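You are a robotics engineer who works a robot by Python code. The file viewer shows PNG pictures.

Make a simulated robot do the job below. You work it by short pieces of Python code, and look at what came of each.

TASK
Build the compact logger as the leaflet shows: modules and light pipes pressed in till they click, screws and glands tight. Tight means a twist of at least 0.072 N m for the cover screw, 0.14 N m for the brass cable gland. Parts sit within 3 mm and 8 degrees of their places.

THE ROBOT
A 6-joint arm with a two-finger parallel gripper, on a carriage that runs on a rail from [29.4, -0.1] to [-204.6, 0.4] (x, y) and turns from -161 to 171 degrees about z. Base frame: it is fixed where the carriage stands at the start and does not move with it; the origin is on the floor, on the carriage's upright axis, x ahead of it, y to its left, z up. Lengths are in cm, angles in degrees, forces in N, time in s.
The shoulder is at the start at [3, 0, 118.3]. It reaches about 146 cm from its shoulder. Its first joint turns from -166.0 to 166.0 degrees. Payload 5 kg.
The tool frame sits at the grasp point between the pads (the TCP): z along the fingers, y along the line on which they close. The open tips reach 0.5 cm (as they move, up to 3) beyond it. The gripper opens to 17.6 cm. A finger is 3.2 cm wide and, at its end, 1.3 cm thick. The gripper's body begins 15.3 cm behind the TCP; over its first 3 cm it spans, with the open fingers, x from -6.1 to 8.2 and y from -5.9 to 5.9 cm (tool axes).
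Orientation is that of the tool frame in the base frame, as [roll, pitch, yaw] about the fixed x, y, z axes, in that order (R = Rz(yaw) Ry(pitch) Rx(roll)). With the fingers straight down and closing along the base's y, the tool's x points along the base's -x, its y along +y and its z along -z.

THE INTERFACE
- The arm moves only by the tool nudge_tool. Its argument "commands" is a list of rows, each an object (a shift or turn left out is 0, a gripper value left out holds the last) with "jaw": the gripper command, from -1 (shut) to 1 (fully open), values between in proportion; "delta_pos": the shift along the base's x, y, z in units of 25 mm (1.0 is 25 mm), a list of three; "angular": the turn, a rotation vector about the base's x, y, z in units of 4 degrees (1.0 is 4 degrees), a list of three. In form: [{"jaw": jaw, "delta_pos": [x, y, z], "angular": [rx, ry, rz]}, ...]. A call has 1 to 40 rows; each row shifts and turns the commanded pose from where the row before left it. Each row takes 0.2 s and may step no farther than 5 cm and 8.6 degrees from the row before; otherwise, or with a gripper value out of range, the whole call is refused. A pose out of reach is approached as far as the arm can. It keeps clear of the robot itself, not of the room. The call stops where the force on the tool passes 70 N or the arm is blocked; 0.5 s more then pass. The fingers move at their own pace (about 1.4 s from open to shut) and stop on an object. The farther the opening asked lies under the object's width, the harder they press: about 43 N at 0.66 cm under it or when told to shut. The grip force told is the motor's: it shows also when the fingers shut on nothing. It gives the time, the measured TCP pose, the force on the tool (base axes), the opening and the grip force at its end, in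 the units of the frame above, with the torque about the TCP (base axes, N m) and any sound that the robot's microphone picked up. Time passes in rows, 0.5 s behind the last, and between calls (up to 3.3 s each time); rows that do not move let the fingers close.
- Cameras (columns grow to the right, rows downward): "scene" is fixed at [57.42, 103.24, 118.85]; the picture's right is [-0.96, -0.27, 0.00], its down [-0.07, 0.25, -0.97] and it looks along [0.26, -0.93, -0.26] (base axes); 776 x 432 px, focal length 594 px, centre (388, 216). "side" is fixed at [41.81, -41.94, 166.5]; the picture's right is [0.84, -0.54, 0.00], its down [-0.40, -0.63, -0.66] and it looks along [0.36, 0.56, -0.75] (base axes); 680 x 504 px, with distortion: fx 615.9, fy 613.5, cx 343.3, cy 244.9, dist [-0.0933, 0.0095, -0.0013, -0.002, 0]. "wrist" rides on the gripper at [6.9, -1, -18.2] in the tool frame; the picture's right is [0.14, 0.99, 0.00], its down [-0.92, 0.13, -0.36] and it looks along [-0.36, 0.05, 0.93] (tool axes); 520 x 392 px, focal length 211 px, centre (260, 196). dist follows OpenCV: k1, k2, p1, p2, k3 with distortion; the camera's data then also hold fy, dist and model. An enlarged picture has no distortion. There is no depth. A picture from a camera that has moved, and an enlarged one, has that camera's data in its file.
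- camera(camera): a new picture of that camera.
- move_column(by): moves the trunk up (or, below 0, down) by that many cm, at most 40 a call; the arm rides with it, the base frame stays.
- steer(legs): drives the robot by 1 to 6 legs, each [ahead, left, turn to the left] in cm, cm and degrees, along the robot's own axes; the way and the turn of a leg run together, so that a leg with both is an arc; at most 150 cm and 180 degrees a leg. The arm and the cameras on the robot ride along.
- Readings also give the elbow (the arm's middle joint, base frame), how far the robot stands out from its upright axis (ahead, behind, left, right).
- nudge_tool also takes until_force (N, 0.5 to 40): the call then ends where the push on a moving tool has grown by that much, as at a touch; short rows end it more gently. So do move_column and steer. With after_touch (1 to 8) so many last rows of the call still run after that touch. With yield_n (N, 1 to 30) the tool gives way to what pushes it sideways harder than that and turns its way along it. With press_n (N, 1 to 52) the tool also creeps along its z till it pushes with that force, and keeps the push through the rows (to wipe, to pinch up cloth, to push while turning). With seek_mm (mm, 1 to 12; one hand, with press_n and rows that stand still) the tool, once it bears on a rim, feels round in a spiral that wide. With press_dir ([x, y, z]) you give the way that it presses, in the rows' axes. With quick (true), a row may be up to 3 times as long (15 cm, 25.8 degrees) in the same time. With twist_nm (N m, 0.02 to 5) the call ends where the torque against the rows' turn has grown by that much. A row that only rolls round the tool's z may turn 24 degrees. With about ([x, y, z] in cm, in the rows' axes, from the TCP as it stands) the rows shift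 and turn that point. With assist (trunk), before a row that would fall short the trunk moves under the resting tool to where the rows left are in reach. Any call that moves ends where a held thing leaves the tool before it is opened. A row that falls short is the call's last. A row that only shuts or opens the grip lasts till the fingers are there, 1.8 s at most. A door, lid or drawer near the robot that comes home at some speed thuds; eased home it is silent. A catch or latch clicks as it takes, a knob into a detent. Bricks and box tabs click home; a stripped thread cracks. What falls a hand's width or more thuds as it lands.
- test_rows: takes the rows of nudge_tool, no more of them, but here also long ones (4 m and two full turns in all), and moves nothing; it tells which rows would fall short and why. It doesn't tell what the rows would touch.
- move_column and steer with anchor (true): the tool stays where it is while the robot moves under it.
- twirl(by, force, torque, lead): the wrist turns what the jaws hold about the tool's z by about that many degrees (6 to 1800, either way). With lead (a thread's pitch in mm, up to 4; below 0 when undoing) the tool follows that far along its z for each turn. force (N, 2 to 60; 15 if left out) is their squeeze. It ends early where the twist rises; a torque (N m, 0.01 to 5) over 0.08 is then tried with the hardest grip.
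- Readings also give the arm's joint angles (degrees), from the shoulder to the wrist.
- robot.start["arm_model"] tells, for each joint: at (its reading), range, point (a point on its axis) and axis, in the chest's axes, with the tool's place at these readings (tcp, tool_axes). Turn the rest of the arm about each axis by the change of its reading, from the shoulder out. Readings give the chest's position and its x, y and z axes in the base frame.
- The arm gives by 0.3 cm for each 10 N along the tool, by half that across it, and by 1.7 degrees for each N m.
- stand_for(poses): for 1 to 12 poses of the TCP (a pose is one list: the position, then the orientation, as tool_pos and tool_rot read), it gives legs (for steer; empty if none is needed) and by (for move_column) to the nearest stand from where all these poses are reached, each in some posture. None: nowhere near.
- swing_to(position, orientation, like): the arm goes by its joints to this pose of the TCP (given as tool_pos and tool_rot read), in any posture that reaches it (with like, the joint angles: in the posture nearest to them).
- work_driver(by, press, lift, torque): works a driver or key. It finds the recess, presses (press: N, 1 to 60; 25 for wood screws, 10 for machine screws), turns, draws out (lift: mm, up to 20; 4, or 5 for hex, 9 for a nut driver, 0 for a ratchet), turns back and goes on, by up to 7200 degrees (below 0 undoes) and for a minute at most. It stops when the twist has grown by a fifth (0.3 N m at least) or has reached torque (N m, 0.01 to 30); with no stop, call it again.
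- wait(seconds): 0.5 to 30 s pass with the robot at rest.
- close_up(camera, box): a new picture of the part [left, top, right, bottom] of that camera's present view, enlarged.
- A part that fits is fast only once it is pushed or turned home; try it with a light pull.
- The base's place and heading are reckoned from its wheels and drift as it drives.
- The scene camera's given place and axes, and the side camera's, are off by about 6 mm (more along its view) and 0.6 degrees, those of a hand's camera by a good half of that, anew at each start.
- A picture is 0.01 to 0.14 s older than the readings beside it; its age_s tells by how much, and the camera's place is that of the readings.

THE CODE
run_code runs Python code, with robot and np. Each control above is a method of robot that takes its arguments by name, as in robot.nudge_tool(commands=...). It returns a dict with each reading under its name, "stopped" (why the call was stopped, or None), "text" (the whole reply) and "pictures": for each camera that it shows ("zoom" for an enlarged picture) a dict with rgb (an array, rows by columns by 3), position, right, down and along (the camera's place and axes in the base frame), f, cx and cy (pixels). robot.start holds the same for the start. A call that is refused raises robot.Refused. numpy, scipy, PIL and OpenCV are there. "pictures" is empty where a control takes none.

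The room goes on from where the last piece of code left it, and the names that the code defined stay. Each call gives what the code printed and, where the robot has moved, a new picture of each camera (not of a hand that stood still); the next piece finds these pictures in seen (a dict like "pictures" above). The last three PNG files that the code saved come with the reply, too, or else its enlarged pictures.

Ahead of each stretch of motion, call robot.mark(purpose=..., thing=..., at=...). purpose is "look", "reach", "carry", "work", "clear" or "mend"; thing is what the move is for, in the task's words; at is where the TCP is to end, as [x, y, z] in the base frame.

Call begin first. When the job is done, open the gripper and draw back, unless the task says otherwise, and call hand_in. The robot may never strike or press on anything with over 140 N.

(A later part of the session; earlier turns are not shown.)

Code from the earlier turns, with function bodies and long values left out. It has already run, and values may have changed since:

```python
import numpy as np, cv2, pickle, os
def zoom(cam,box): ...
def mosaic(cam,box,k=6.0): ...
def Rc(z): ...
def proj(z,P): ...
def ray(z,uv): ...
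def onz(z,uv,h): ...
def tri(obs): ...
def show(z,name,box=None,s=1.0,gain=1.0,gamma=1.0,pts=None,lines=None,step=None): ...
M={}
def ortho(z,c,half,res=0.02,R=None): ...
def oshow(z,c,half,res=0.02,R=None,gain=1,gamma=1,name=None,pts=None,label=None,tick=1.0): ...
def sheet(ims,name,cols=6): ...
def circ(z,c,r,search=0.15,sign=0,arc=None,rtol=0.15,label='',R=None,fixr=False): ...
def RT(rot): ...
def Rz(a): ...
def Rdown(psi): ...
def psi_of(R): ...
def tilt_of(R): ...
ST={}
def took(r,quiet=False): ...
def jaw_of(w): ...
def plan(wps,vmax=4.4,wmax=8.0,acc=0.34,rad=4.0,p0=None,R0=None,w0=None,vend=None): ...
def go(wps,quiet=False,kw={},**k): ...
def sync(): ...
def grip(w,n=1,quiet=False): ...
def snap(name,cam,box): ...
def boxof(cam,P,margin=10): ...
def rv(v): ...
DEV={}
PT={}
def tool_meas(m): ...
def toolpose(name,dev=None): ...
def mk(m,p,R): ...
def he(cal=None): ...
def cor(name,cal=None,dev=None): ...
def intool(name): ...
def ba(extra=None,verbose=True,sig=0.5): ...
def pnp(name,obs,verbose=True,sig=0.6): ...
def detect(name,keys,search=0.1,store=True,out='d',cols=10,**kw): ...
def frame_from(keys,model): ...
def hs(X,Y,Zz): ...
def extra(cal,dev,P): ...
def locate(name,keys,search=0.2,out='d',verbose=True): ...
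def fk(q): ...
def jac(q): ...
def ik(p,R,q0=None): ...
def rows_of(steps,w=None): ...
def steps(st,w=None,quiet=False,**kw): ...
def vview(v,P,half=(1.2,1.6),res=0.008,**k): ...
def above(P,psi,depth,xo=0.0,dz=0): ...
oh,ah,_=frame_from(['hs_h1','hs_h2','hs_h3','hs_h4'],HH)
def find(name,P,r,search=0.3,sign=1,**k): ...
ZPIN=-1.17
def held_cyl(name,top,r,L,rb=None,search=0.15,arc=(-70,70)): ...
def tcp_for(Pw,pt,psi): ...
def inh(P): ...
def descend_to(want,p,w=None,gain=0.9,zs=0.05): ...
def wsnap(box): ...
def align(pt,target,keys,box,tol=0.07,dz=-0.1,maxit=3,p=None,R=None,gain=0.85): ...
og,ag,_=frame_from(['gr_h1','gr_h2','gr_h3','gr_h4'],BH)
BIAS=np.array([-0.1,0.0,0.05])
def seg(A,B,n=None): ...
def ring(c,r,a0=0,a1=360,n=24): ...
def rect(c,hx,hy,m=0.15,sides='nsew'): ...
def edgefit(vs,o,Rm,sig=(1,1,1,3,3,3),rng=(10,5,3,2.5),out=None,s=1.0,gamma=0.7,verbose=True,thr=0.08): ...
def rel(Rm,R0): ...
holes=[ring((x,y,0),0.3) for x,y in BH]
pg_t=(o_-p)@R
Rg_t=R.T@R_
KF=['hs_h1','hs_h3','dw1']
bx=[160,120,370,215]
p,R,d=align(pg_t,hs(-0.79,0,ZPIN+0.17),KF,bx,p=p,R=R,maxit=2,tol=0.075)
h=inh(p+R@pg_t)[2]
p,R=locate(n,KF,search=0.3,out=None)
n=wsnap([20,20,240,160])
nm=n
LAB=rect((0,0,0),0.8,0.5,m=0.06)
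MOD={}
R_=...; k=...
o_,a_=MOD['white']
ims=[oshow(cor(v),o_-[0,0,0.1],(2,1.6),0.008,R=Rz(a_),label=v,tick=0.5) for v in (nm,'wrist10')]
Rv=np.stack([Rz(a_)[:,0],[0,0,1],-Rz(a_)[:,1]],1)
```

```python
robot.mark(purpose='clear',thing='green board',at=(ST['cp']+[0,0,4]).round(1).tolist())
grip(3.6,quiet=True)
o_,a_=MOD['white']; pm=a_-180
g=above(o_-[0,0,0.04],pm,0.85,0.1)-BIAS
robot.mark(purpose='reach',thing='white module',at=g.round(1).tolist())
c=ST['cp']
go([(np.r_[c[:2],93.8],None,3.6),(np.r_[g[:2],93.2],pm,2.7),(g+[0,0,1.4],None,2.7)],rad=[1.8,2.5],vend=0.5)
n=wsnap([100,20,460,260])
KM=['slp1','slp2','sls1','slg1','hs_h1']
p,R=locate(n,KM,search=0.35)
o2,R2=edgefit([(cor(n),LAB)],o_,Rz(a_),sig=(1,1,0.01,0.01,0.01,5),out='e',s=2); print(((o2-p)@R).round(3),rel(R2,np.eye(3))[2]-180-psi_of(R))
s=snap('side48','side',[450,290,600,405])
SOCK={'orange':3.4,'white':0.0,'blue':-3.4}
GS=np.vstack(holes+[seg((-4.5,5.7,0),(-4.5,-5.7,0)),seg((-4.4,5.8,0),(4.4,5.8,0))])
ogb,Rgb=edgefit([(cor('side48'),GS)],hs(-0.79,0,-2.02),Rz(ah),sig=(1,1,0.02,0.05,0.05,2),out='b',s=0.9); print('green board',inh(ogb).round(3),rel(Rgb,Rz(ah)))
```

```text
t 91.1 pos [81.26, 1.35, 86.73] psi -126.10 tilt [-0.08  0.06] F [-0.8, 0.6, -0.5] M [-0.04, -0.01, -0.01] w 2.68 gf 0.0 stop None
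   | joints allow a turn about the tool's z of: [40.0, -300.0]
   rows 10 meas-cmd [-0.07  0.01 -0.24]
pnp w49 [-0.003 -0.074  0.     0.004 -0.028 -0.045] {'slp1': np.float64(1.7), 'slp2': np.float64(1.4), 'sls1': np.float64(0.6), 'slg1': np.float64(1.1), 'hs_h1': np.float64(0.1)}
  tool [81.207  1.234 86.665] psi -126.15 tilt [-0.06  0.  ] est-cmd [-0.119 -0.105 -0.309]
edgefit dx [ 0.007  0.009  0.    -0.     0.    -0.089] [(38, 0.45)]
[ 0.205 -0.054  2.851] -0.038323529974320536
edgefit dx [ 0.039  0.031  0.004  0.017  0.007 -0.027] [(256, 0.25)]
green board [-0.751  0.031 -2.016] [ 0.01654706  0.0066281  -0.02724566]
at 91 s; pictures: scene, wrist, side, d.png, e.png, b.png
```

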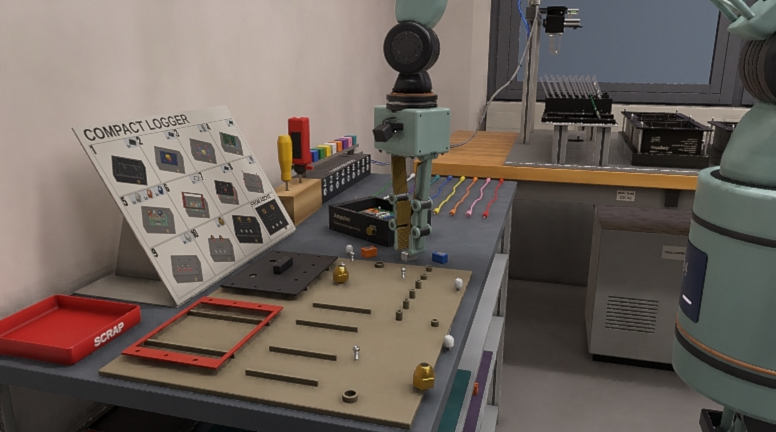

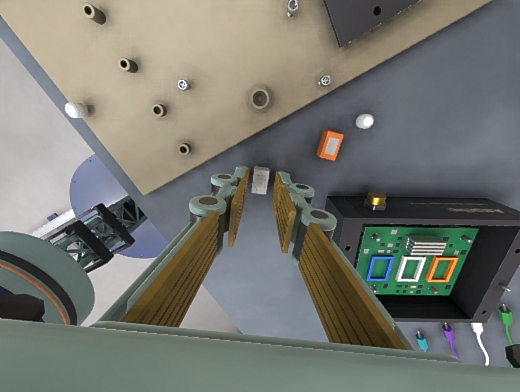

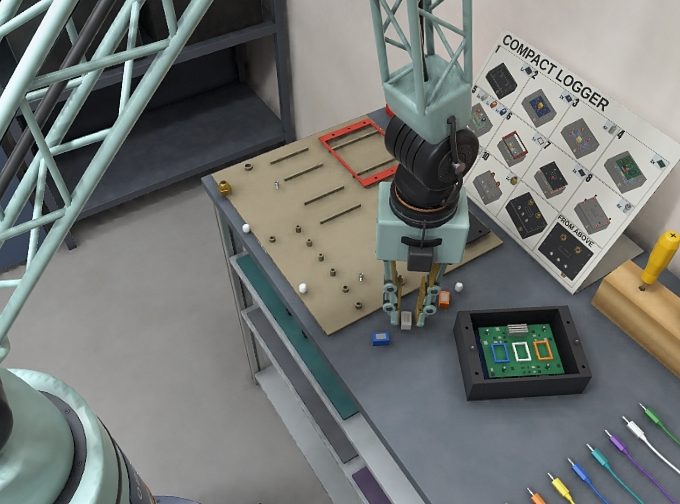

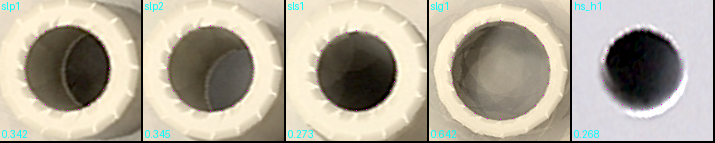

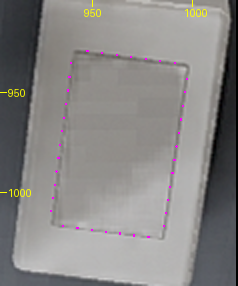

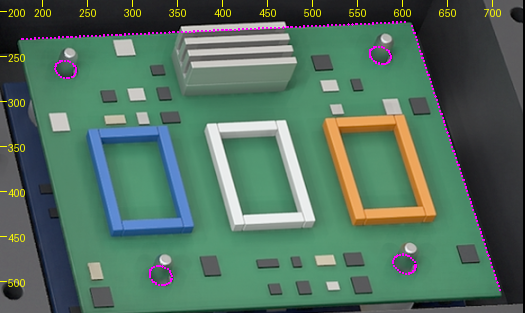

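```python
for k in ('hs_h1','hs_h2','hs_h3','hs_h4'):
    c,r_,im=circ(cor('side48'),PT[k],0.265,0.1,1); print(k,((c-PT[k])@Rz(ah)).round(3))
descend_to(above(o2-[0,0,0.04],pm,0.82,0.15),p,w=2.4,gain=0.8,zs=0)
n=wsnap([150,60,330,215]); p,R=locate(n,['slp1','slp2','slg1'],search=0.3,out=None)
t=(o2-p)@R; print(t); assert abs(t[1])<0.2
grip(0.8)
n=wsnap([150,60,330,215]); p,R=locate(n,['slp1','slp2','slg1'],search=0.3,out=None)
o3,R3=edgefit([(cor(n),LAB)],o2,R2,sig=(1,1,0.01,0.01,0.01,5),out='e',s=2)
pm_t=(o3-p)@R; am=rel(R3,np.eye(3))[2]-180-psi_of(R); print(pm_t,am)
def sock(k,dz=0): return ogb+Rgb@[0.5,SOCK[k],dz]
psi=ah-am
tgt=tcp_for(sock('white',1.64+0.45+0.7),pm_t,psi)-np.array([-0.1,0,-0.2])
robot.mark(purpose='carry',thing='white module',at=(tgt-[0,0,1.15]).round(1).tolist())
c=ST['cp']
go([(np.r_[c[:2],94.0],None,None),(np.r_[tgt[:2],94.5],psi,None),(tgt,None,None)],rad=[2.5,1.6],vend=0.5)
n=wsnap([150,90,390,240]); p,R=locate(n,['hs_h1','hs_h3','dw1','dw2','pin1','pin2'],search=0.35)
s=snap('side49','side',[465,300,580,385])
sheet([show(M[n],None,[350,250,1050,800],s=1.1,gamma=0.7),show(s,None,s=1.1,gamma=0.7)],'b',2)
```

```text
hs_h1 [-0.005 -0.002  0.   ]
hs_h2 [0.006 0.002 0.   ]
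hs_h3 [-0.007  0.012  0.   ]
hs_h4 [0.008 0.002 0.   ]
t 92.2 pos [81.33, 1.5, 86.0] psi -126.10 tilt [-0.  0.] F [-0.8, -0.4, 0.3] M [0.05, -0.04, 0.02] w 2.47 gf 0.0 stop None
   | joints allow a turn about the tool's z of: [40.0, -300.0]
   rows 4 meas-cmd [0.02 0.1  0.04]
pnp w50 [ 0.006 -0.083 -0.09  -0.062 -0.029  0.015] {'slp1': np.float64(0.9), 'slp2': np.float64(0.5), 'slg1': np.float64(0.8)}
  tool [81.199  1.385 85.905] psi -126.09 tilt [-0.01 -0.11] est-cmd [-0.115 -0.014 -0.057]
[0.08892805 0.03747492 2.09108977]
t 92.8 pos [81.28, 1.49, 85.97] psi -126.10 tilt [0.06 0.08] F [0.1, -0.9, -0.6] M [-0.02, 0.0, -0.02] w 1.63 gf 29.9 stop None
   | mean force: [0.09, -0.02, 0.56] | joints allow a turn about the tool's z of: [40.0, -300.0]
pnp w51 [-0.003 -0.074 -0.032 -0.02  -0.009  0.028] {'slp1': np.float64(1.0), 'slp2': np.float64(0.5), 'slg1': np.float64(0.4)}
  tool [81.145  1.382 85.857] psi -126.10 tilt [ 0.01 -0.08] est-cmd [-0.17  -0.017 -0.106]
edgefit dx [ 0.024  0.041 -0.     0.     0.     0.65 ] [(38, 0.26)]
[0.14598165 0.03986955 2.04291686] 0.5650473669527969
t 95.5 pos [91.35, -14.74, 90.76] psi -120.00 tilt [ 0.17 -0.1 ] F [-0.4, 0.0, 0.3] M [-0.02, -0.02, -0.02] w 1.63 gf 30.0 stop None
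   | joints allow a turn about the tool's z of: [60.0, -280.0]
   rows 11 meas-cmd [-0.09 -0.2  -0.03]
pnp w52 [ 0.054 -0.011  0.054 -0.039  0.005 -0.062] {'hs_h1': np.float64(0.4), 'hs_h3': np.float64(0.3), 'dw1': np.float64(0.5), 'dw2': np.float64(0.4), 'pin1': np.float64(0.6), 'pin2': np.float64(1.1)}
  tool [ 91.337 -14.653  90.756] psi -120.17 tilt [ 0.12 -0.18] est-cmd [-0.101 -0.115 -0.035]
at 95 s; pictures: scene, wrist, side, e.png, d.png, b.png
```

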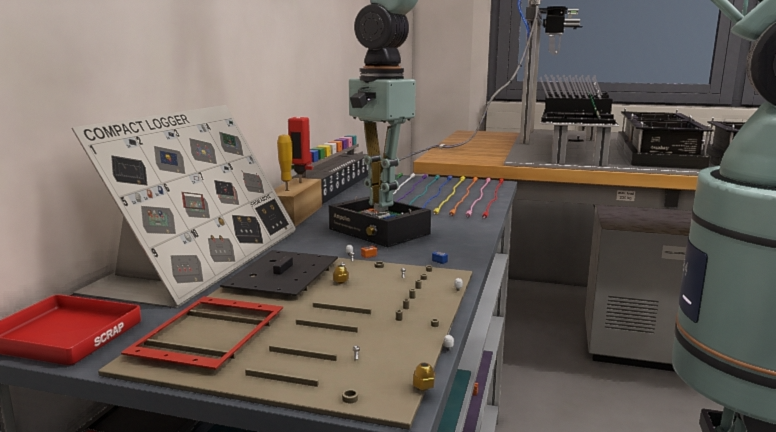

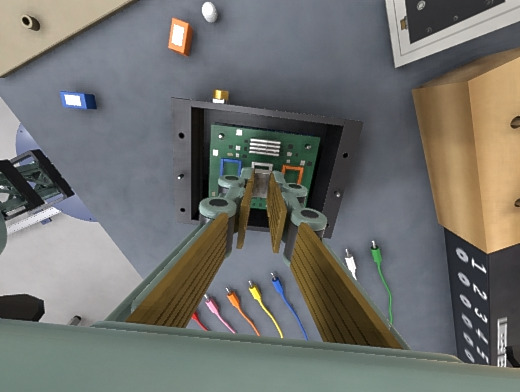

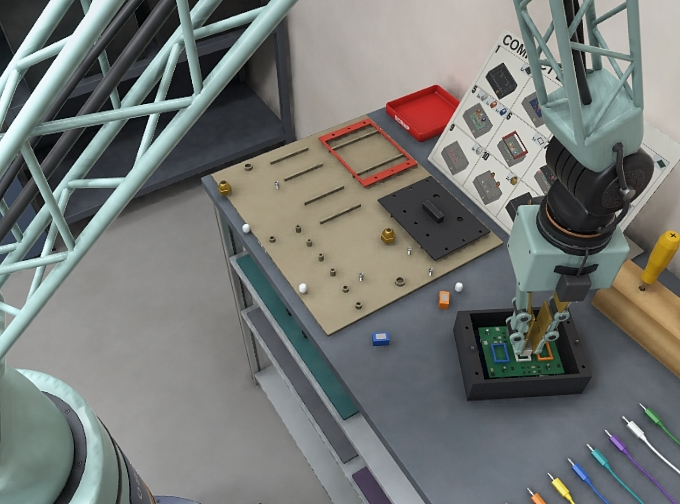

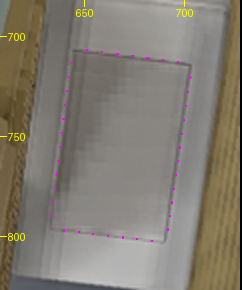

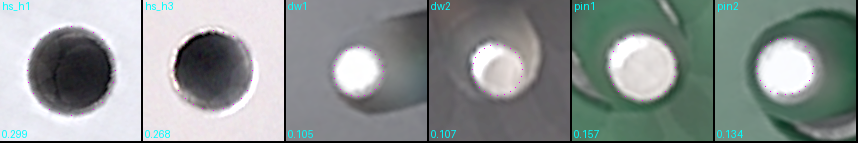

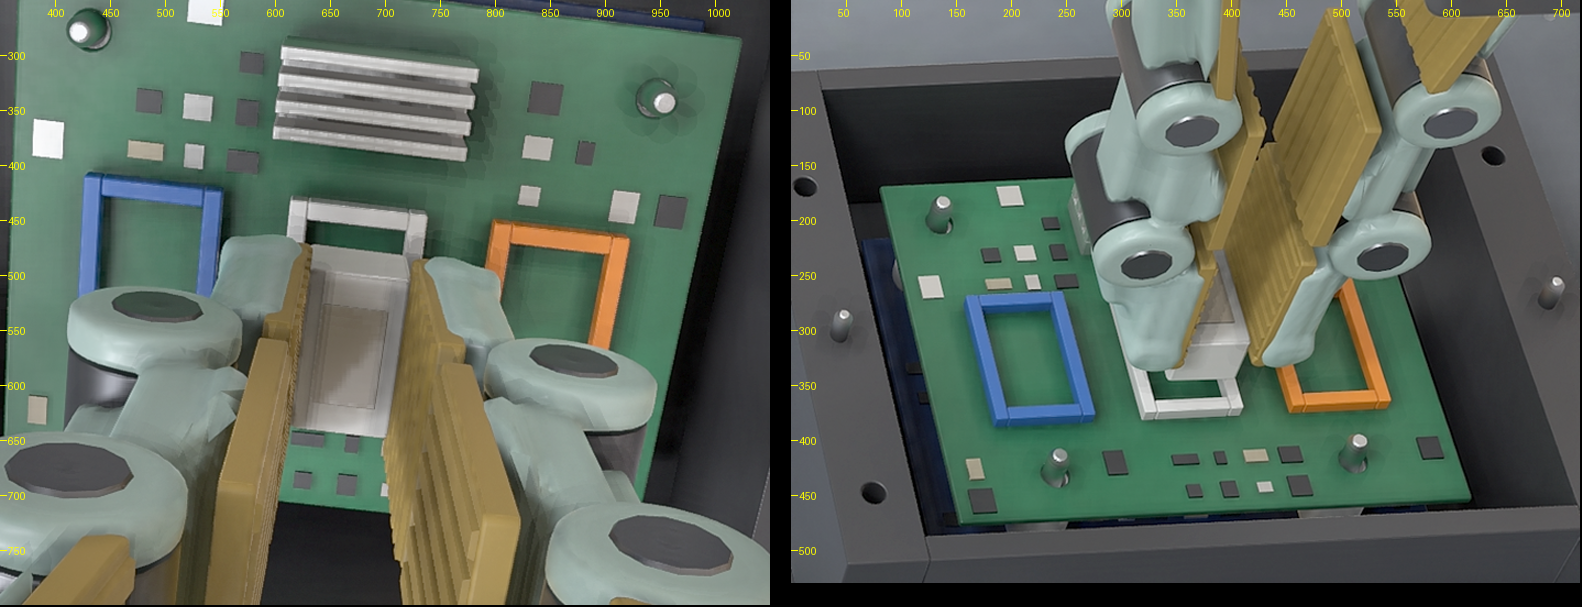

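```python
SK=np.vstack([rect((0,0,0),1.63,1.13),rect((0,0,0),1.33,0.83)])
SKP={}
for k in SOCK:
    vs=[(cor('side48'),np.vstack([rect((0,0,0),1.63,1.13,sides='nw'),rect((0,0,0),1.33,0.83,sides='se')]))]
    if k!='white': vs.append((cor(n),np.vstack([rect((0,0,0),1.63,1.13,sides='w'),rect((0,0,0),1.33,0.83,sides='w'),seg((-1.5,1.13*np.sign(SOCK[k]),0),(0,1.13*np.sign(SOCK[k]),0))])))
    else: vs.append((cor(n),np.vstack([rect((0,0,0),1.63,1.13,sides='w'),rect((0,0,0),1.33,0.83,sides='w')])))
    o_,R_=edgefit(vs,sock(k,0.45),Rgb,sig=(1,1,0.3,0.01,0.01,0.1),rng=(4,3,2),out='s_'+k,s=2.5); print(k,((o_-ogb)@Rgb).round(3))
ims=[oshow(cor('wrist16'),og+[0.5,0,0.45],(2,1.5),0.006,R=Rz(ag),tick=0.5),oshow(cor('side48'),sock('white',0.45),(2,1.5),0.006,R=Rgb,tick=0.5)]
sheet(ims,'a',2)
MW=np.vstack([LAB,seg((1.3,-0.7,-0.09),(1.3,0.7,-0.09)),seg((-1.3,-0.7,-1.6),(-1.3,0.7,-1.6))])
MS=np.vstack([seg((1.3,-0.6,-1.6),(1.3,0.7,-1.6)),seg((1.28,0.78,-1.5),(1.28,0.78,-0.2)),seg((-0.5,0.79,-0.07),(1.2,0.79,-0.07)),seg((0.8,-0.3,0),(0.8,0.45,0)),seg((-0.5,0.5,0),(0.75,0.5,0))])
o3,R3=edgefit([(cor(n),MW),(cor('side49'),MS)],p+R@pm_t,Rz(psi_of(R)),sig=(1,1,1,1,1,1),rng=(4,3,2),out='e',s=3)
print('module rel socket',((o3-sock('white'))@Rgb).round(3),rel(R3,Rgb).round(2),'in tool',((o3-p)@R).round(3))
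```

```text
edgefit dx [-0.008  0.013 -0.055  0.     0.    -0.005] [(70, 0.47), (39, 0.23)]
orange [0.492 3.413 0.395]
edgefit dx [-0.005  0.004 -0.051  0.     0.     0.004] [(70, 0.26), (27, 0.02)]
white [0.495 0.004 0.399]
edgefit dx [-0.001  0.009 -0.055  0.     0.    -0.006] [(70, 0.3), (39, 0.47)]
blue [ 0.499 -3.391  0.395]
edgefit dx [ 0.016 -0.025 -0.047 -0.45  -0.254 -0.37 ] [(56, 0.52), (50, 0.7)]
module rel socket [0.12  0.039 2.907] [-0.47 -0.26 -1.43] in tool [0.13  0.015 2.09 ]
at 95 s; pictures: s_blue.png, a.png, e.png
```

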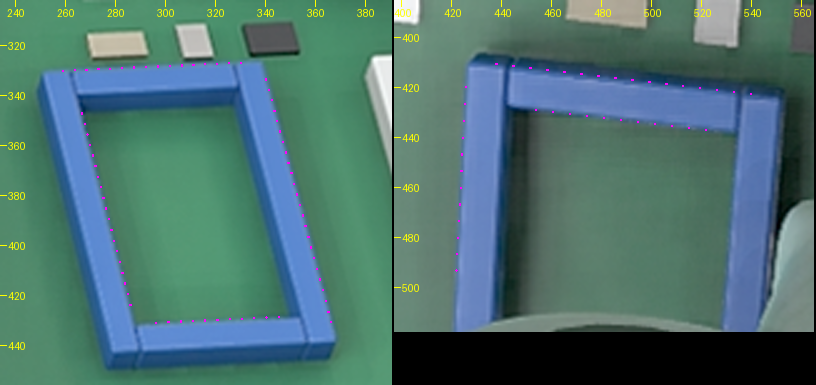

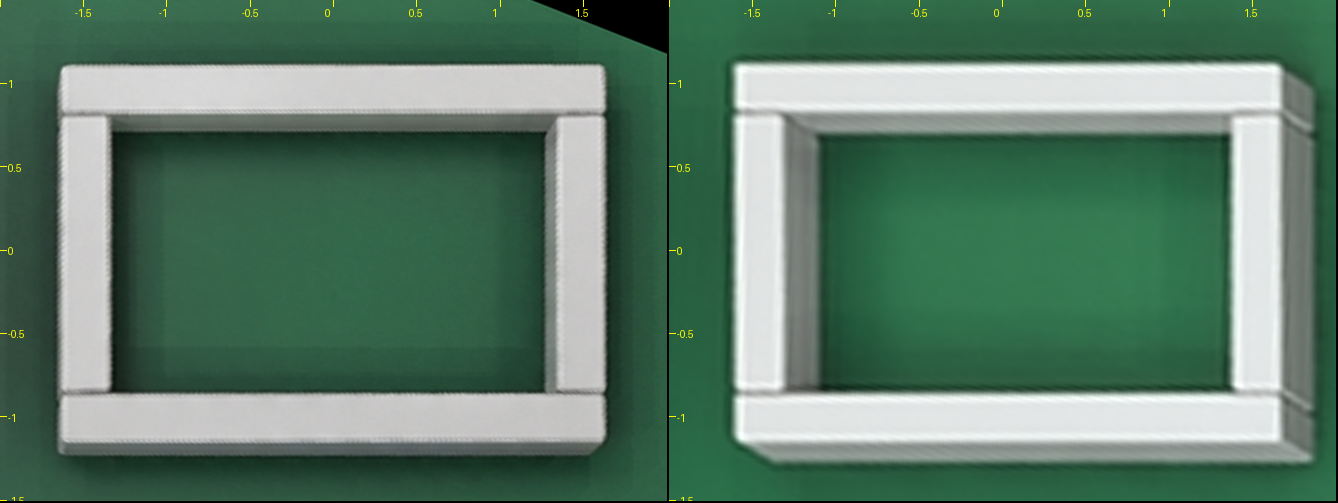

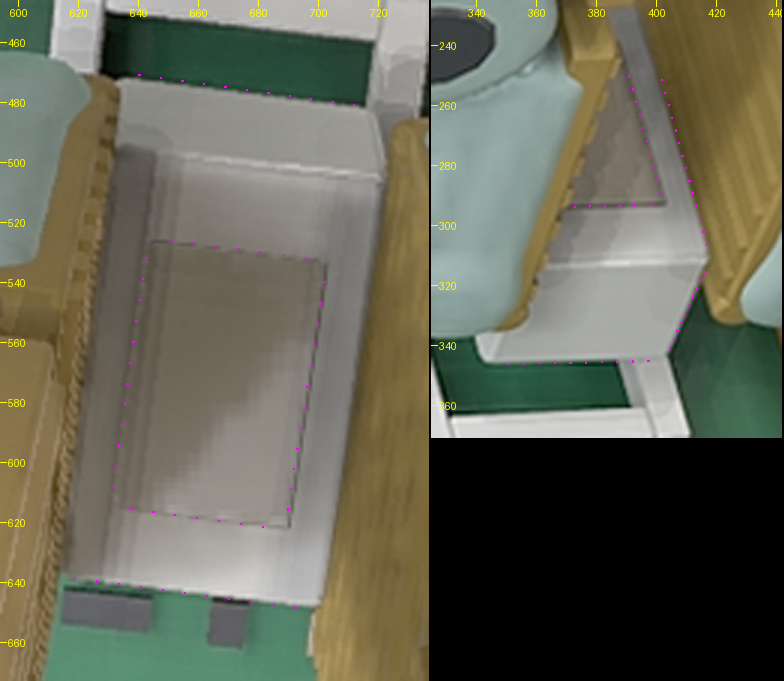

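```python
pm_t=(o3-p)@R
d=sock('white',1.64+0.4+0.3)-o3
go([(ST['cp']+[d[0]*0.85,d[1]*0.85,d[2]],ST['cpsi']+1.3,None)],vmax=0.35,vend=0.8)
KF=['hs_h1','hs_h3','dw1','dw2','pin1','pin2']; bx=[160,110,370,215]
n=wsnap(bx); p,R=locate(n,KF,search=0.3,out='d')
p,R,d=align(pm_t,sock('white',1.64+0.4),KF,bx,p=p,R=R,maxit=1,tol=0.05,dz=-0.06)
print(psi_of(R)-ah)
```

```text
t 96.6 pos [91.41, -14.35, 89.94] psi -118.60 tilt [ 0.17 -0.32] F [0.1, 0.3, 0.0] M [0.0, 0.02, -0.01] w 1.63 gf 30.0 stop None
   | joints allow a turn about the tool's z of: [60.0, -280.0]
   rows 4 meas-cmd [-0.05  0.08 -0.28]
pnp w53 [ 0.026 -0.008  0.065 -0.023 -0.014 -0.019] {'hs_h1': np.float64(0.2), 'hs_h3': np.float64(0.2), 'dw1': np.float64(0.3), 'dw2': np.float64(0.4), 'pin1': np.float64(0.7), 'pin2': np.float64(0.6)}
  tool [ 91.387 -14.363  90.094] psi -118.61 tilt [ 0.13 -0.27] est-cmd [-0.072  0.071 -0.13 ]
  error [-0.156 -0.061  0.   ] z above 0.21
  error [-0.016 -0.083  0.   ] z above 0.24
0.4763050211323332
at 97 s; pictures: scene, wrist, side, d.png
```

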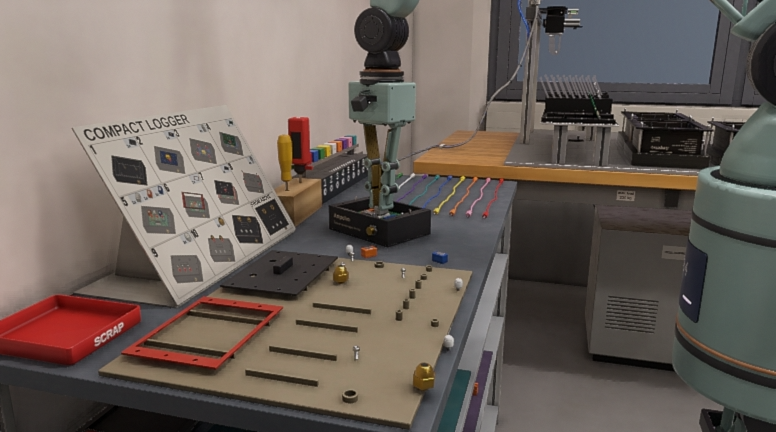

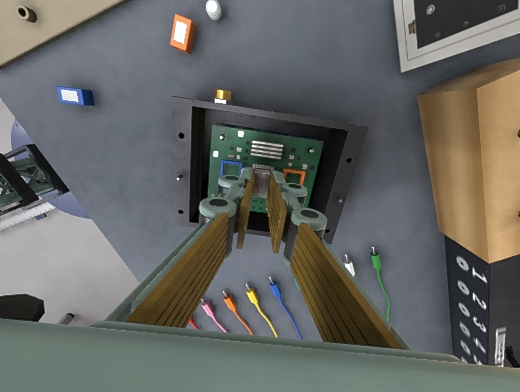

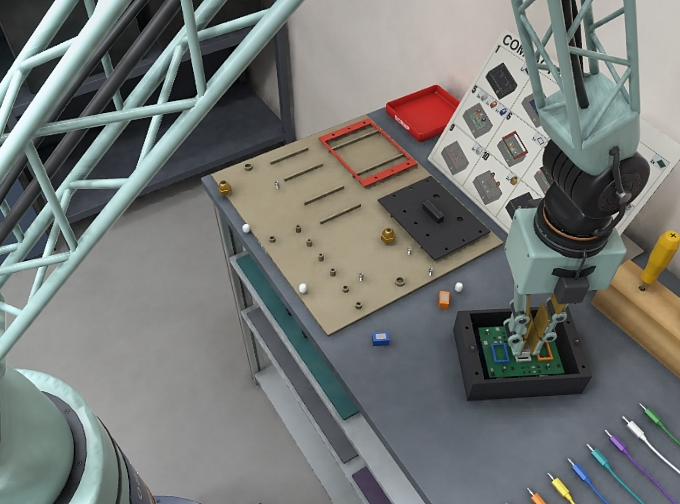

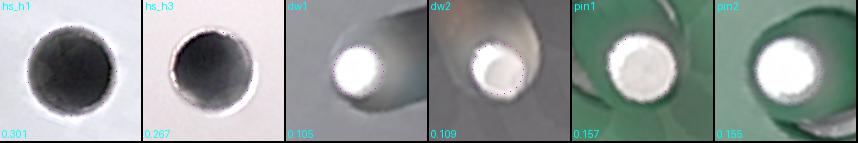

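```python
robot.mark(purpose='work',thing='white module',at=(ST['cp']-[0,0,0.65]).round(1).tolist())
r=steps([d*0.9+[0,0,-0.04]]+[[0,0,-0.08]]*11,until_force=5)
n=wsnap(bx); p,R=locate(n,KF,search=0.3,out='d')
print('module rel seat',((p+R@pm_t-sock('white',1.64))@Rgb).round(3))
s=snap('side50','side',[465,300,580,385]); show(s,'b',[200,200,600,450],s=1.8,gamma=0.7)
```

```text
t 100.0 pos [91.45, -14.53, 89.57] psi -118.60 tilt [ 0.26 -0.14] F [0.2, -0.5, 0.6] M [0.05, -0.14, 0.02] w 1.63 gf 29.4 stop stopped in row 12: the force on the tool changed by as much as was asked; the commanded pose now lies on the row's line, as far along as the tool got
   | joints allow a turn about the tool's z of: [60.0, -280.0] | heard: snap | stopped in row 12: the force on the tool changed by as much as was asked; the commanded pose now lies on the row's line, as far along as the tool got
   meas-cmd [-0.05  0.09  0.33]
pnp w55 [ 0.006 -0.005  0.01  -0.023  0.035 -0.028] {'hs_h1': np.float64(0.4), 'hs_h3': np.float64(0.4), 'dw1': np.float64(0.4), 'dw2': np.float64(0.3), 'pin1': np.float64(0.7), 'pin2': np.float64(0.9)}
  tool [ 91.373 -14.541  89.538] psi -118.64 tilt [ 0.27 -0.17] est-cmd [-0.125  0.081 -0.032]
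module rel seat [0.001 0.016 0.049]
at 100 s; pictures: scene, wrist, side, d.png, b.png
```

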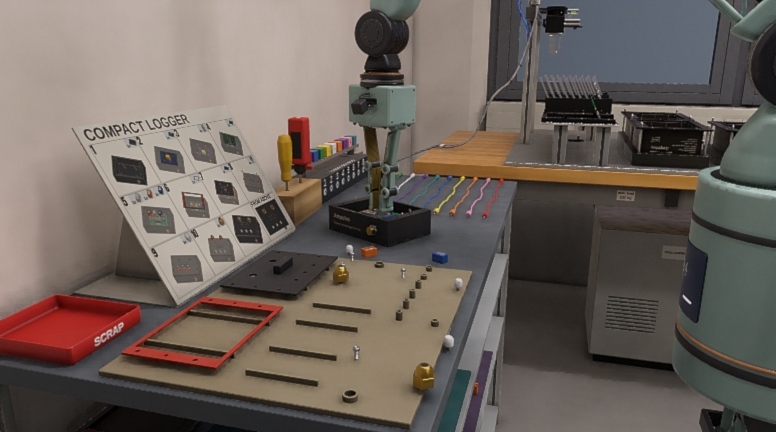

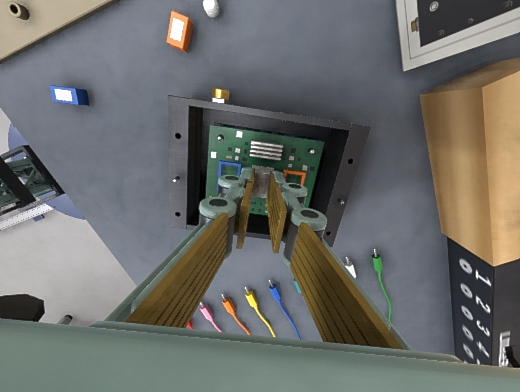

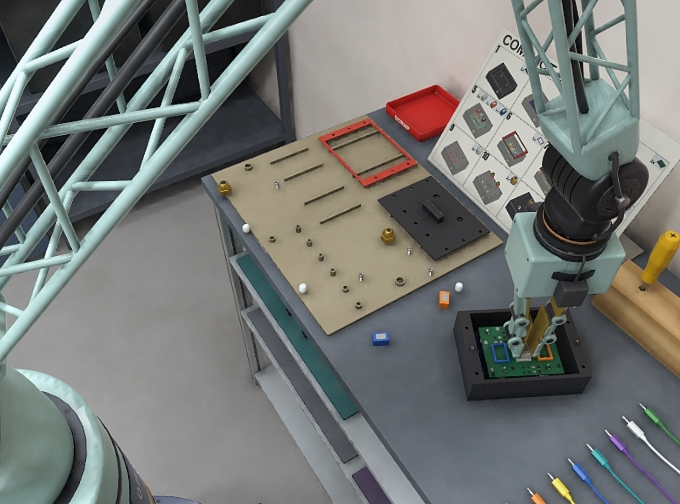

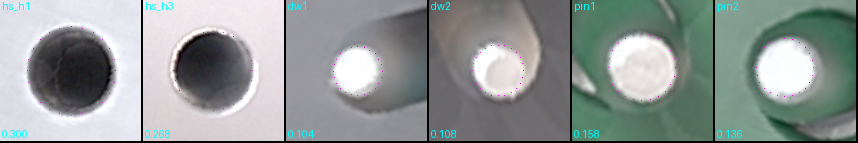

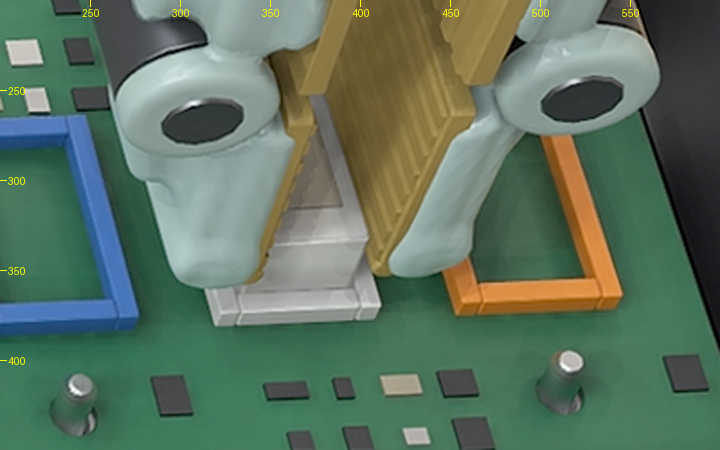

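```python
r=steps([[0,0,-0.1]]*7,until_force=12)
z0=ST['p'][2]
r=steps([[0,0,0.12]]*3,until_force=4)
s=snap('side51','side',[450,290,600,405])
o_,R_=edgefit([(cor('side51'),np.vstack([holes[1],holes[2],holes[3],seg((-4.5,-5.7,0),(-4.5,-3,0)),seg((-1,5.8,0),(4.4,5.8,0)),rect((0.5,-3.4,0.4),1.63,1.13,sides='w'),rect((0.5,-3.4,0.4),1.33,0.83,sides='se')]))],ogb+[0,0,0.1],Rgb,sig=(0.02,0.02,1,1,1,0.2),out='b',s=1.2)
print('board lift',((o_-ogb)@Rgb).round(3),rel(R_,Rgb).round(2),'tool lift',ST['p'][2]-z0)
```

```text
t 101.7 pos [91.45, -14.55, 89.55] psi -118.50 tilt [ 0.22 -0.01] F [-1.9, 2.3, 0.6] M [0.1, -0.06, -0.01] w 1.63 gf 29.4 stop stopped in row 6: the force on the tool changed by as much as was asked; the commanded pose now lies on the row's line, as far along as the tool got
   | joints allow a turn about the tool's z of: [60.0, -280.0] | stopped in row 6: the force on the tool changed by as much as was asked; the commanded pose now lies on the row's line, as far along as the tool got
   meas-cmd [-0.05  0.07  0.68]
t 102.7 pos [91.47, -14.56, 89.59] psi -118.50 tilt [-0.14 -0.04] F [0.7, 1.3, 0.4] M [0.0, -0.01, -0.01] w 1.63 gf 30.0 stop stopped in row 3: the force on the tool changed by as much as was asked; the commanded pose now lies on the row's line, as far along as the tool got
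   | joints allow a turn about the tool's z of: [60.0, -280.0] | stopped in row 3: the force on the tool changed by as much as was asked; the commanded pose now lies on the row's line, as far along as the tool got
   meas-cmd [-0.03  0.06 -0.32]
edgefit dx [ 0.007  0.011 -0.047 -0.32   0.004 -0.021] [(179, 0.24)]
board lift [0.007 0.011 0.053] [-0.32  0.   -0.02] tool lift 0.04000000000000625
at 103 s; pictures: scene, wrist, side, b.png
```

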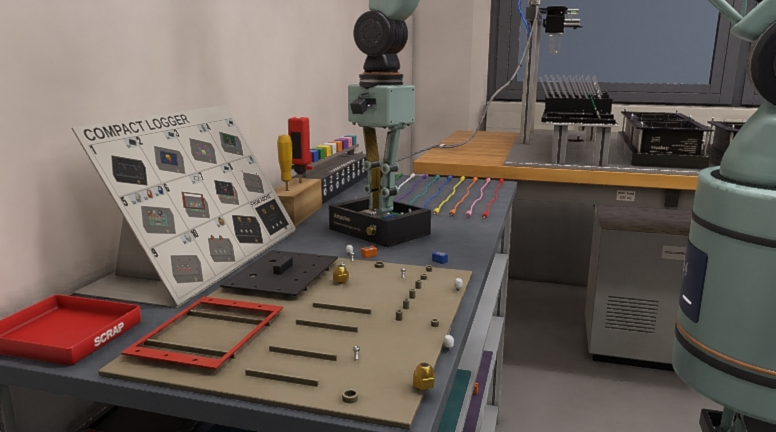

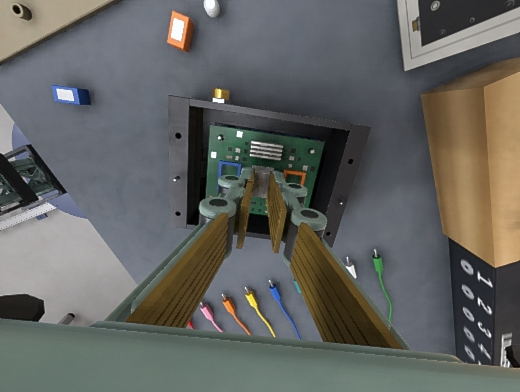

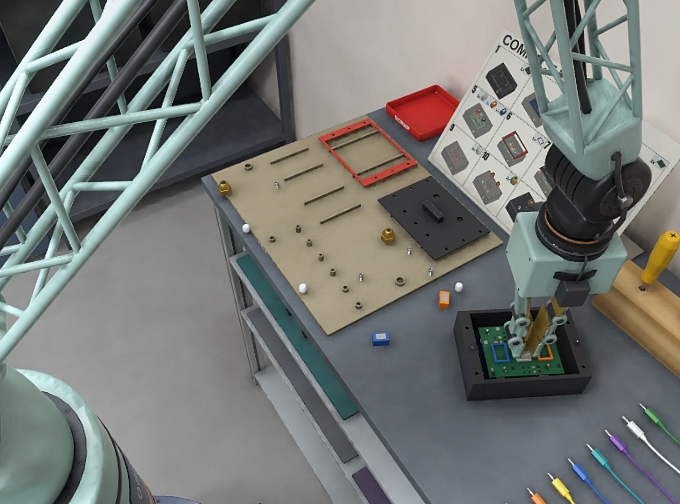

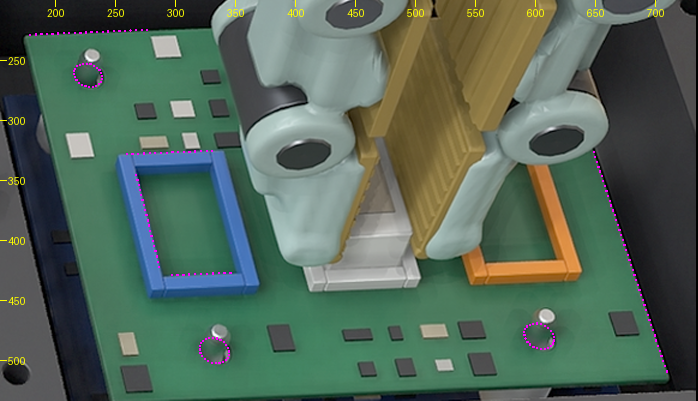

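```python
robot.mark(purpose='clear',thing='white module',at=(ST['cp']+[0,0,4]).round(1).tolist())
grip(2.2,quiet=True)
def goto_module(k,pm,xo=0.2):
    o_,a_=MOD[k]
    g=above(o_-[0,0,0.04],pm,0.85,xo)-np.array([-0.1,0,-0.1])
    robot.mark(purpose='reach',thing=k+' module',at=g.round(1).tolist())
    c=ST['cp']
    go([(np.r_[c[:2],93.8],None,None),(np.r_[g[:2],93.2],pm,2.6),(g+[0,0,1.6],None,2.6)],rad=[1.8,2.5],vend=0.5)
pm=MOD['orange'][1]-180
goto_module('orange',pm,0.3)
n=wsnap([60,20,400,260])
KM=['slp1','slp2','slg1','cov_h3','cov_h4','cov_d2']
p,R=locate(n,KM,search=0.35)
o_,a_=MOD['orange']
o2,R2=edgefit([(cor(n),LAB)],o_,Rz(a_),sig=(1,1,0.01,0.01,0.01,5)); print(((o2-p)@R).round(3),rel(R2,np.eye(3))[2]-180-psi_of(R))
show(M[n],'a',[800,600,1800,1400],s=0.6,gamma=0.8)
s=snap('side52','side',[450,290,600,405])
GS=np.vstack(holes+[seg((-4.5,5.7,0),(-4.5,-5.7,0)),seg((-4.4,5.8,0),(4.4,5.8,0))])
ogb,Rgb=edgefit([(cor('side52'),GS)],ogb,Rgb,sig=(1,1,0.02,0.05,0.05,2),out='b',s=0.9); print('green board',inh(ogb).round(3),rel(Rgb,Rz(ah)))
```

```text
t 105.8 pos [89.0, 1.13, 87.08] psi -130.60 tilt [-0.15  0.13] F [-1.3, 0.1, 0.3] M [-0.03, -0.06, -0.02] w 2.57 gf 0.0 stop None
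   | joints allow a turn about the tool's z of: [40.0, -300.0]
   rows 9 meas-cmd [-0.08 -0.03 -0.25]
pnp w56 [-0.06  -0.03  -0.017 -0.019 -0.133  0.001] {'slp1': np.float64(0.6), 'slp2': np.float64(0.5), 'slg1': np.float64(2.5), 'cov_h3': np.float64(0.5), 'cov_d2': np.float64(0.4)}
  tool [88.818  1.115 87.126] psi -130.66 tilt [-0.03  0.07] est-cmd [-0.264 -0.049 -0.206]
edgefit dx [ 0.008  0.002 -0.001  0.    -0.     0.013] [(38, 0.5)]
[0.45  0.094 3.304] 0.12063613731493206
edgefit dx [ 0.021 -0.012  0.004  0.014  0.005  0.006] [(257, 0.24)]
green board [-0.73   0.019 -2.013] [ 0.0307035   0.01153764 -0.02122651]
at 106 s; pictures: scene, wrist, side, d.png, a.png, b.png
```

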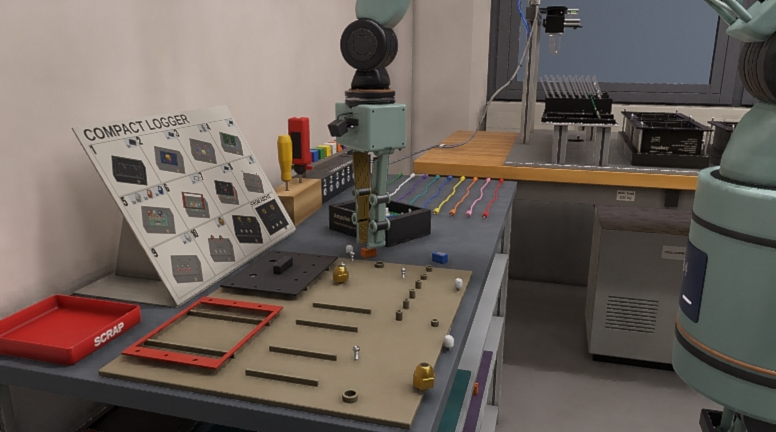

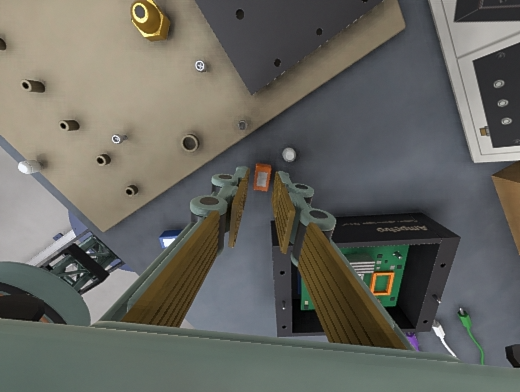

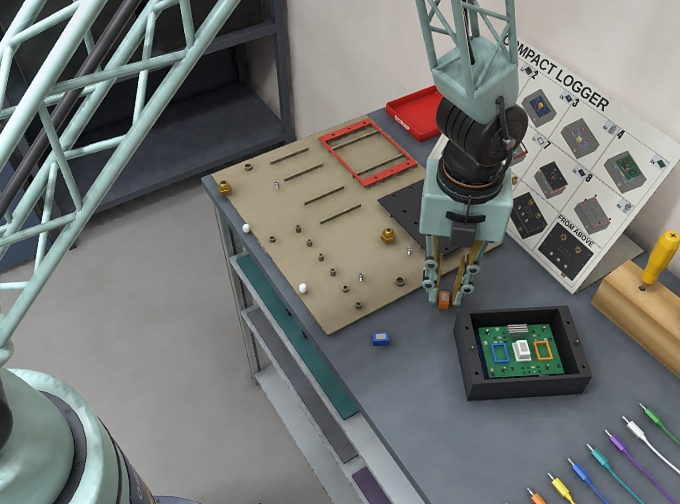

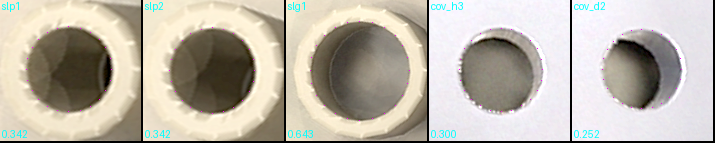

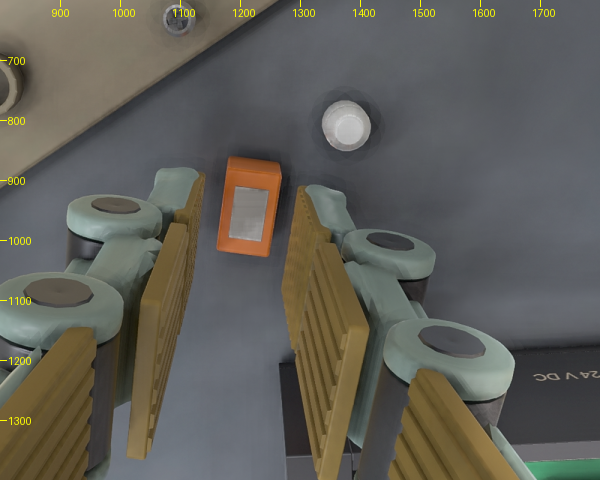

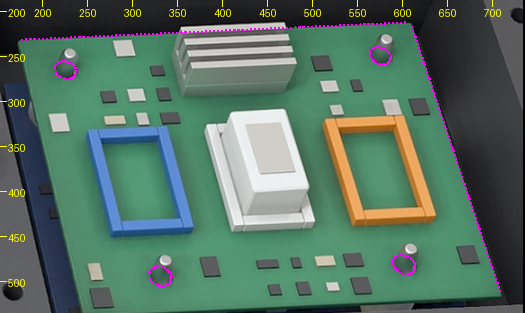

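```python
def pick_module(k,o2,R2,p,pm,keys,box,xo=0.2):
    descend_to(above(o2-[0,0,0.04],pm,0.82,xo),p,w=2.3,gain=0.8,zs=0)
    n=wsnap(box); p,R=locate(n,keys,search=0.3,out=None,verbose=False)
    o3,R3=edgefit([(cor(n),LAB)],o2,R2,sig=(1,1,0.01,0.01,0.01,5))
    t=(o3-p)@R; print(t); assert abs(t[1])<0.2
    grip(0.8)
    n=wsnap([220,145,305,208])
    o3,R3=edgefit([(intool(n),LAB)],t,R.T@R3,sig=(1,1,0.01,0.01,0.01,5),out='e',s=2)
    print(o3,rel(R3,R.T@Rz(psi_of(R)+180*np.round((rel(R2,np.eye(3))[2]-psi_of(R))/180))))
    return o3
def carry_module(k,pm_t):
    tgt=tcp_for(sock(k,1.64+0.4+0.55),pm_t,ah)-np.array([-0.1,0,-0.1])
    robot.mark(purpose='carry',thing=k+' module',at=(tgt-[0,0,0.95]).round(1).tolist())
    c=ST['cp']
    go([(np.r_[c[:2],94.0],None,None),(np.r_[tgt[:2],94.5],ah,None),(tgt,None,None)],rad=[2.5,1.6],vend=0.4)
pm_t=pick_module('orange',o2,R2,p,pm,['slp1','slp2','cov_h3','cov_d2'],[60,20,340,215],0.3)
carry_module('orange',pm_t)
KF=['hs_h1','hs_h2','hs_h3','dw1','pin1','pin2']; bx=[130,100,350,230]
n=wsnap(bx); p,R=locate(n,KF,search=0.35)
s=snap('side53','side',[480,300,595,385])
o3,R3=edgefit([(cor(n),MW),(cor('side53'),MS)],p+R@pm_t,Rz(psi_of(R)),sig=(1,1,1,1,1,1),rng=(5,3,2),out='e',s=2)
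print('module rel socket',((o3-sock('orange'))@Rgb).round(3),rel(R3,Rgb).round(2),'in tool',((o3-p)@R).round(3))
```

```text
t 107.2 pos [89.25, 1.19, 85.78] psi -130.60 tilt [-0.16  0.27] F [0.5, 0.3, 0.3] M [0.06, 0.03, -0.03] w 2.31 gf 0.0 stop None
   | joints allow a turn about the tool's z of: [40.0, -300.0]
   rows 5 meas-cmd [ 0.03 -0.02 -0.09]
edgefit dx [ 0.019 -0.007 -0.001  0.    -0.     0.011] [(38, 0.6)]
[ 0.2445845  -0.08996067  1.95305548]
t 107.9 pos [89.24, 1.2, 85.8] psi -130.60 tilt [-0.16  0.27] F [0.2, -0.3, -0.4] M [0.0, 0.01, 0.0] w 1.57 gf 28.7 stop None
   | mean force: [-0.08, 0.04, 0.21] | joints allow a turn about the tool's z of: [40.0, -300.0]
edgefit dx [ 0.01  -0.096 -0.001  0.    -0.    -0.098] [(38, 0.26)]
[0.25515381 0.00588188 1.95329994] [ 0.00001347 -0.00011397  0.00368962]
t 110.5 pos [94.15, -16.35, 90.41] psi -119.40 tilt [-0.04  0.14] F [-0.4, 0.3, 0.1] M [0.01, 0.03, 0.03] w 1.57 gf 28.0 stop None
   | joints allow a turn about the tool's z of: [60.0, -280.0]
   rows 11 meas-cmd [-0.21 -0.03  0.  ]
pnp w59 [ 0.041  0.012 -0.019 -0.024 -0.059  0.015] {'hs_h1': np.float64(0.6), 'hs_h2': np.float64(0.3), 'hs_h3': np.float64(0.6), 'dw1': np.float64(0.4), 'pin1': np.float64(0.5), 'pin2': np.float64(1.4)}
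  tool [ 94.149 -16.312  90.424] psi -119.34 tilt [-0.02  0.07] est-cmd [-0.216  0.006  0.017]
edgefit dx [-0.011  0.005  0.011  0.204 -0.09   0.263] [(58, 0.27), (48, 0.24)]
module rel socket [ 0.038 -0.099  2.718] [ 0.17 -0.1   0.03] in tool [0.267 0.011 1.942]
at 111 s; pictures: scene, wrist, side, d.png, e.png
```

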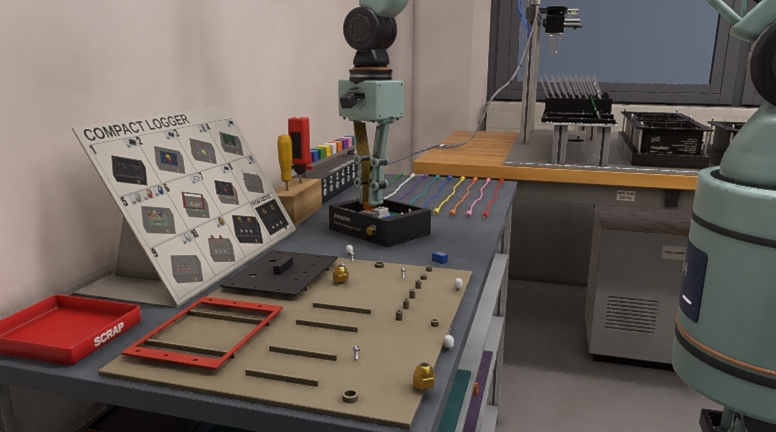

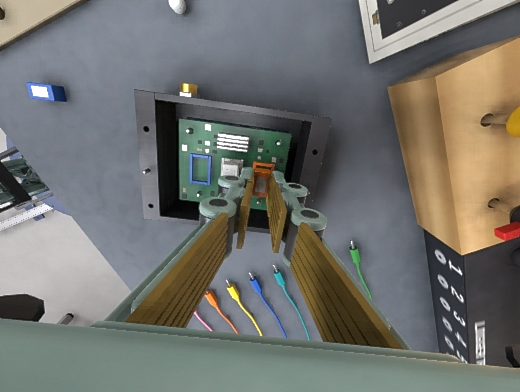

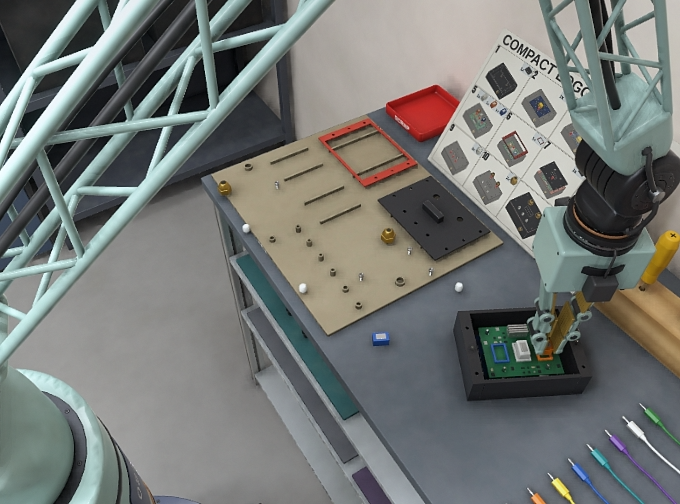

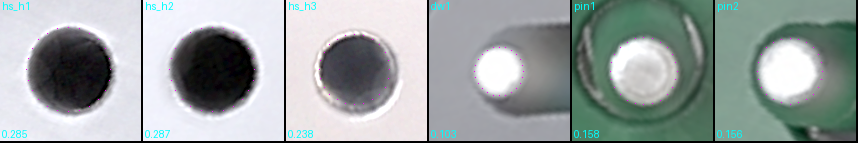

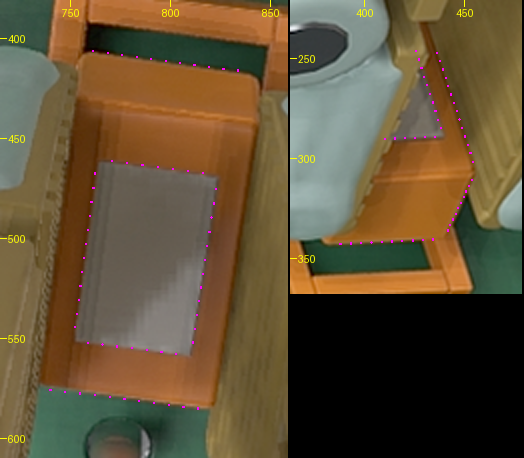

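```python
pm_t=(o3-p)@R
def insert_module(k,p,R):
    p,R,d=align(pm_t,sock(k,1.64+0.4),KF,bx,p=p,R=R,maxit=1,tol=0.0,dz=-0.35)
    assert np.linalg.norm(d)<0.13
    robot.mark(purpose='work',thing=k+' module',at=(ST['cp']-[0,0,0.7]).round(1).tolist())
    r=steps([d*0.9+[0,0,-0.04]]+[[0,0,-0.08]]*15,until_force=10)
    n=wsnap(bx); p,R=locate(n,KF,search=0.3,out='d',verbose=False)
    print('module rel seat',((p+R@pm_t-sock(k,1.64))@Rgb).round(3))
    return p,R
p,R=insert_module('orange',p,R)
s=snap('side54','side',[480,300,595,385]); show(s,'b',[200,180,600,430],s=1.5,gamma=0.7)
```

```text
error [ 0.038 -0.1    0.   ] z above 0.68
  error [-0.042  0.086  0.   ] z above 0.37
t 114.8 pos [94.24, -16.24, 89.44] psi -119.30 tilt [-0.26  0.15] F [-0.2, 0.3, 0.6] M [0.01, 0.16, 0.01] w 1.57 gf 28.0 stop stopped in row 15: the force on the tool changed by as much as was asked; the commanded pose now lies on the row's line, as far along as the tool got
   | joints allow a turn about the tool's z of: [60.0, -280.0] | heard: snap | stopped in row 15: the force on the tool changed by as much as was asked; the commanded pose now lies on the row's line, as far along as the tool got
   meas-cmd [-0.13  0.09  0.62]
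module rel seat [-0.059 -0.009  0.116]
at 115 s; pictures: scene, wrist, side, d.png, b.png
```

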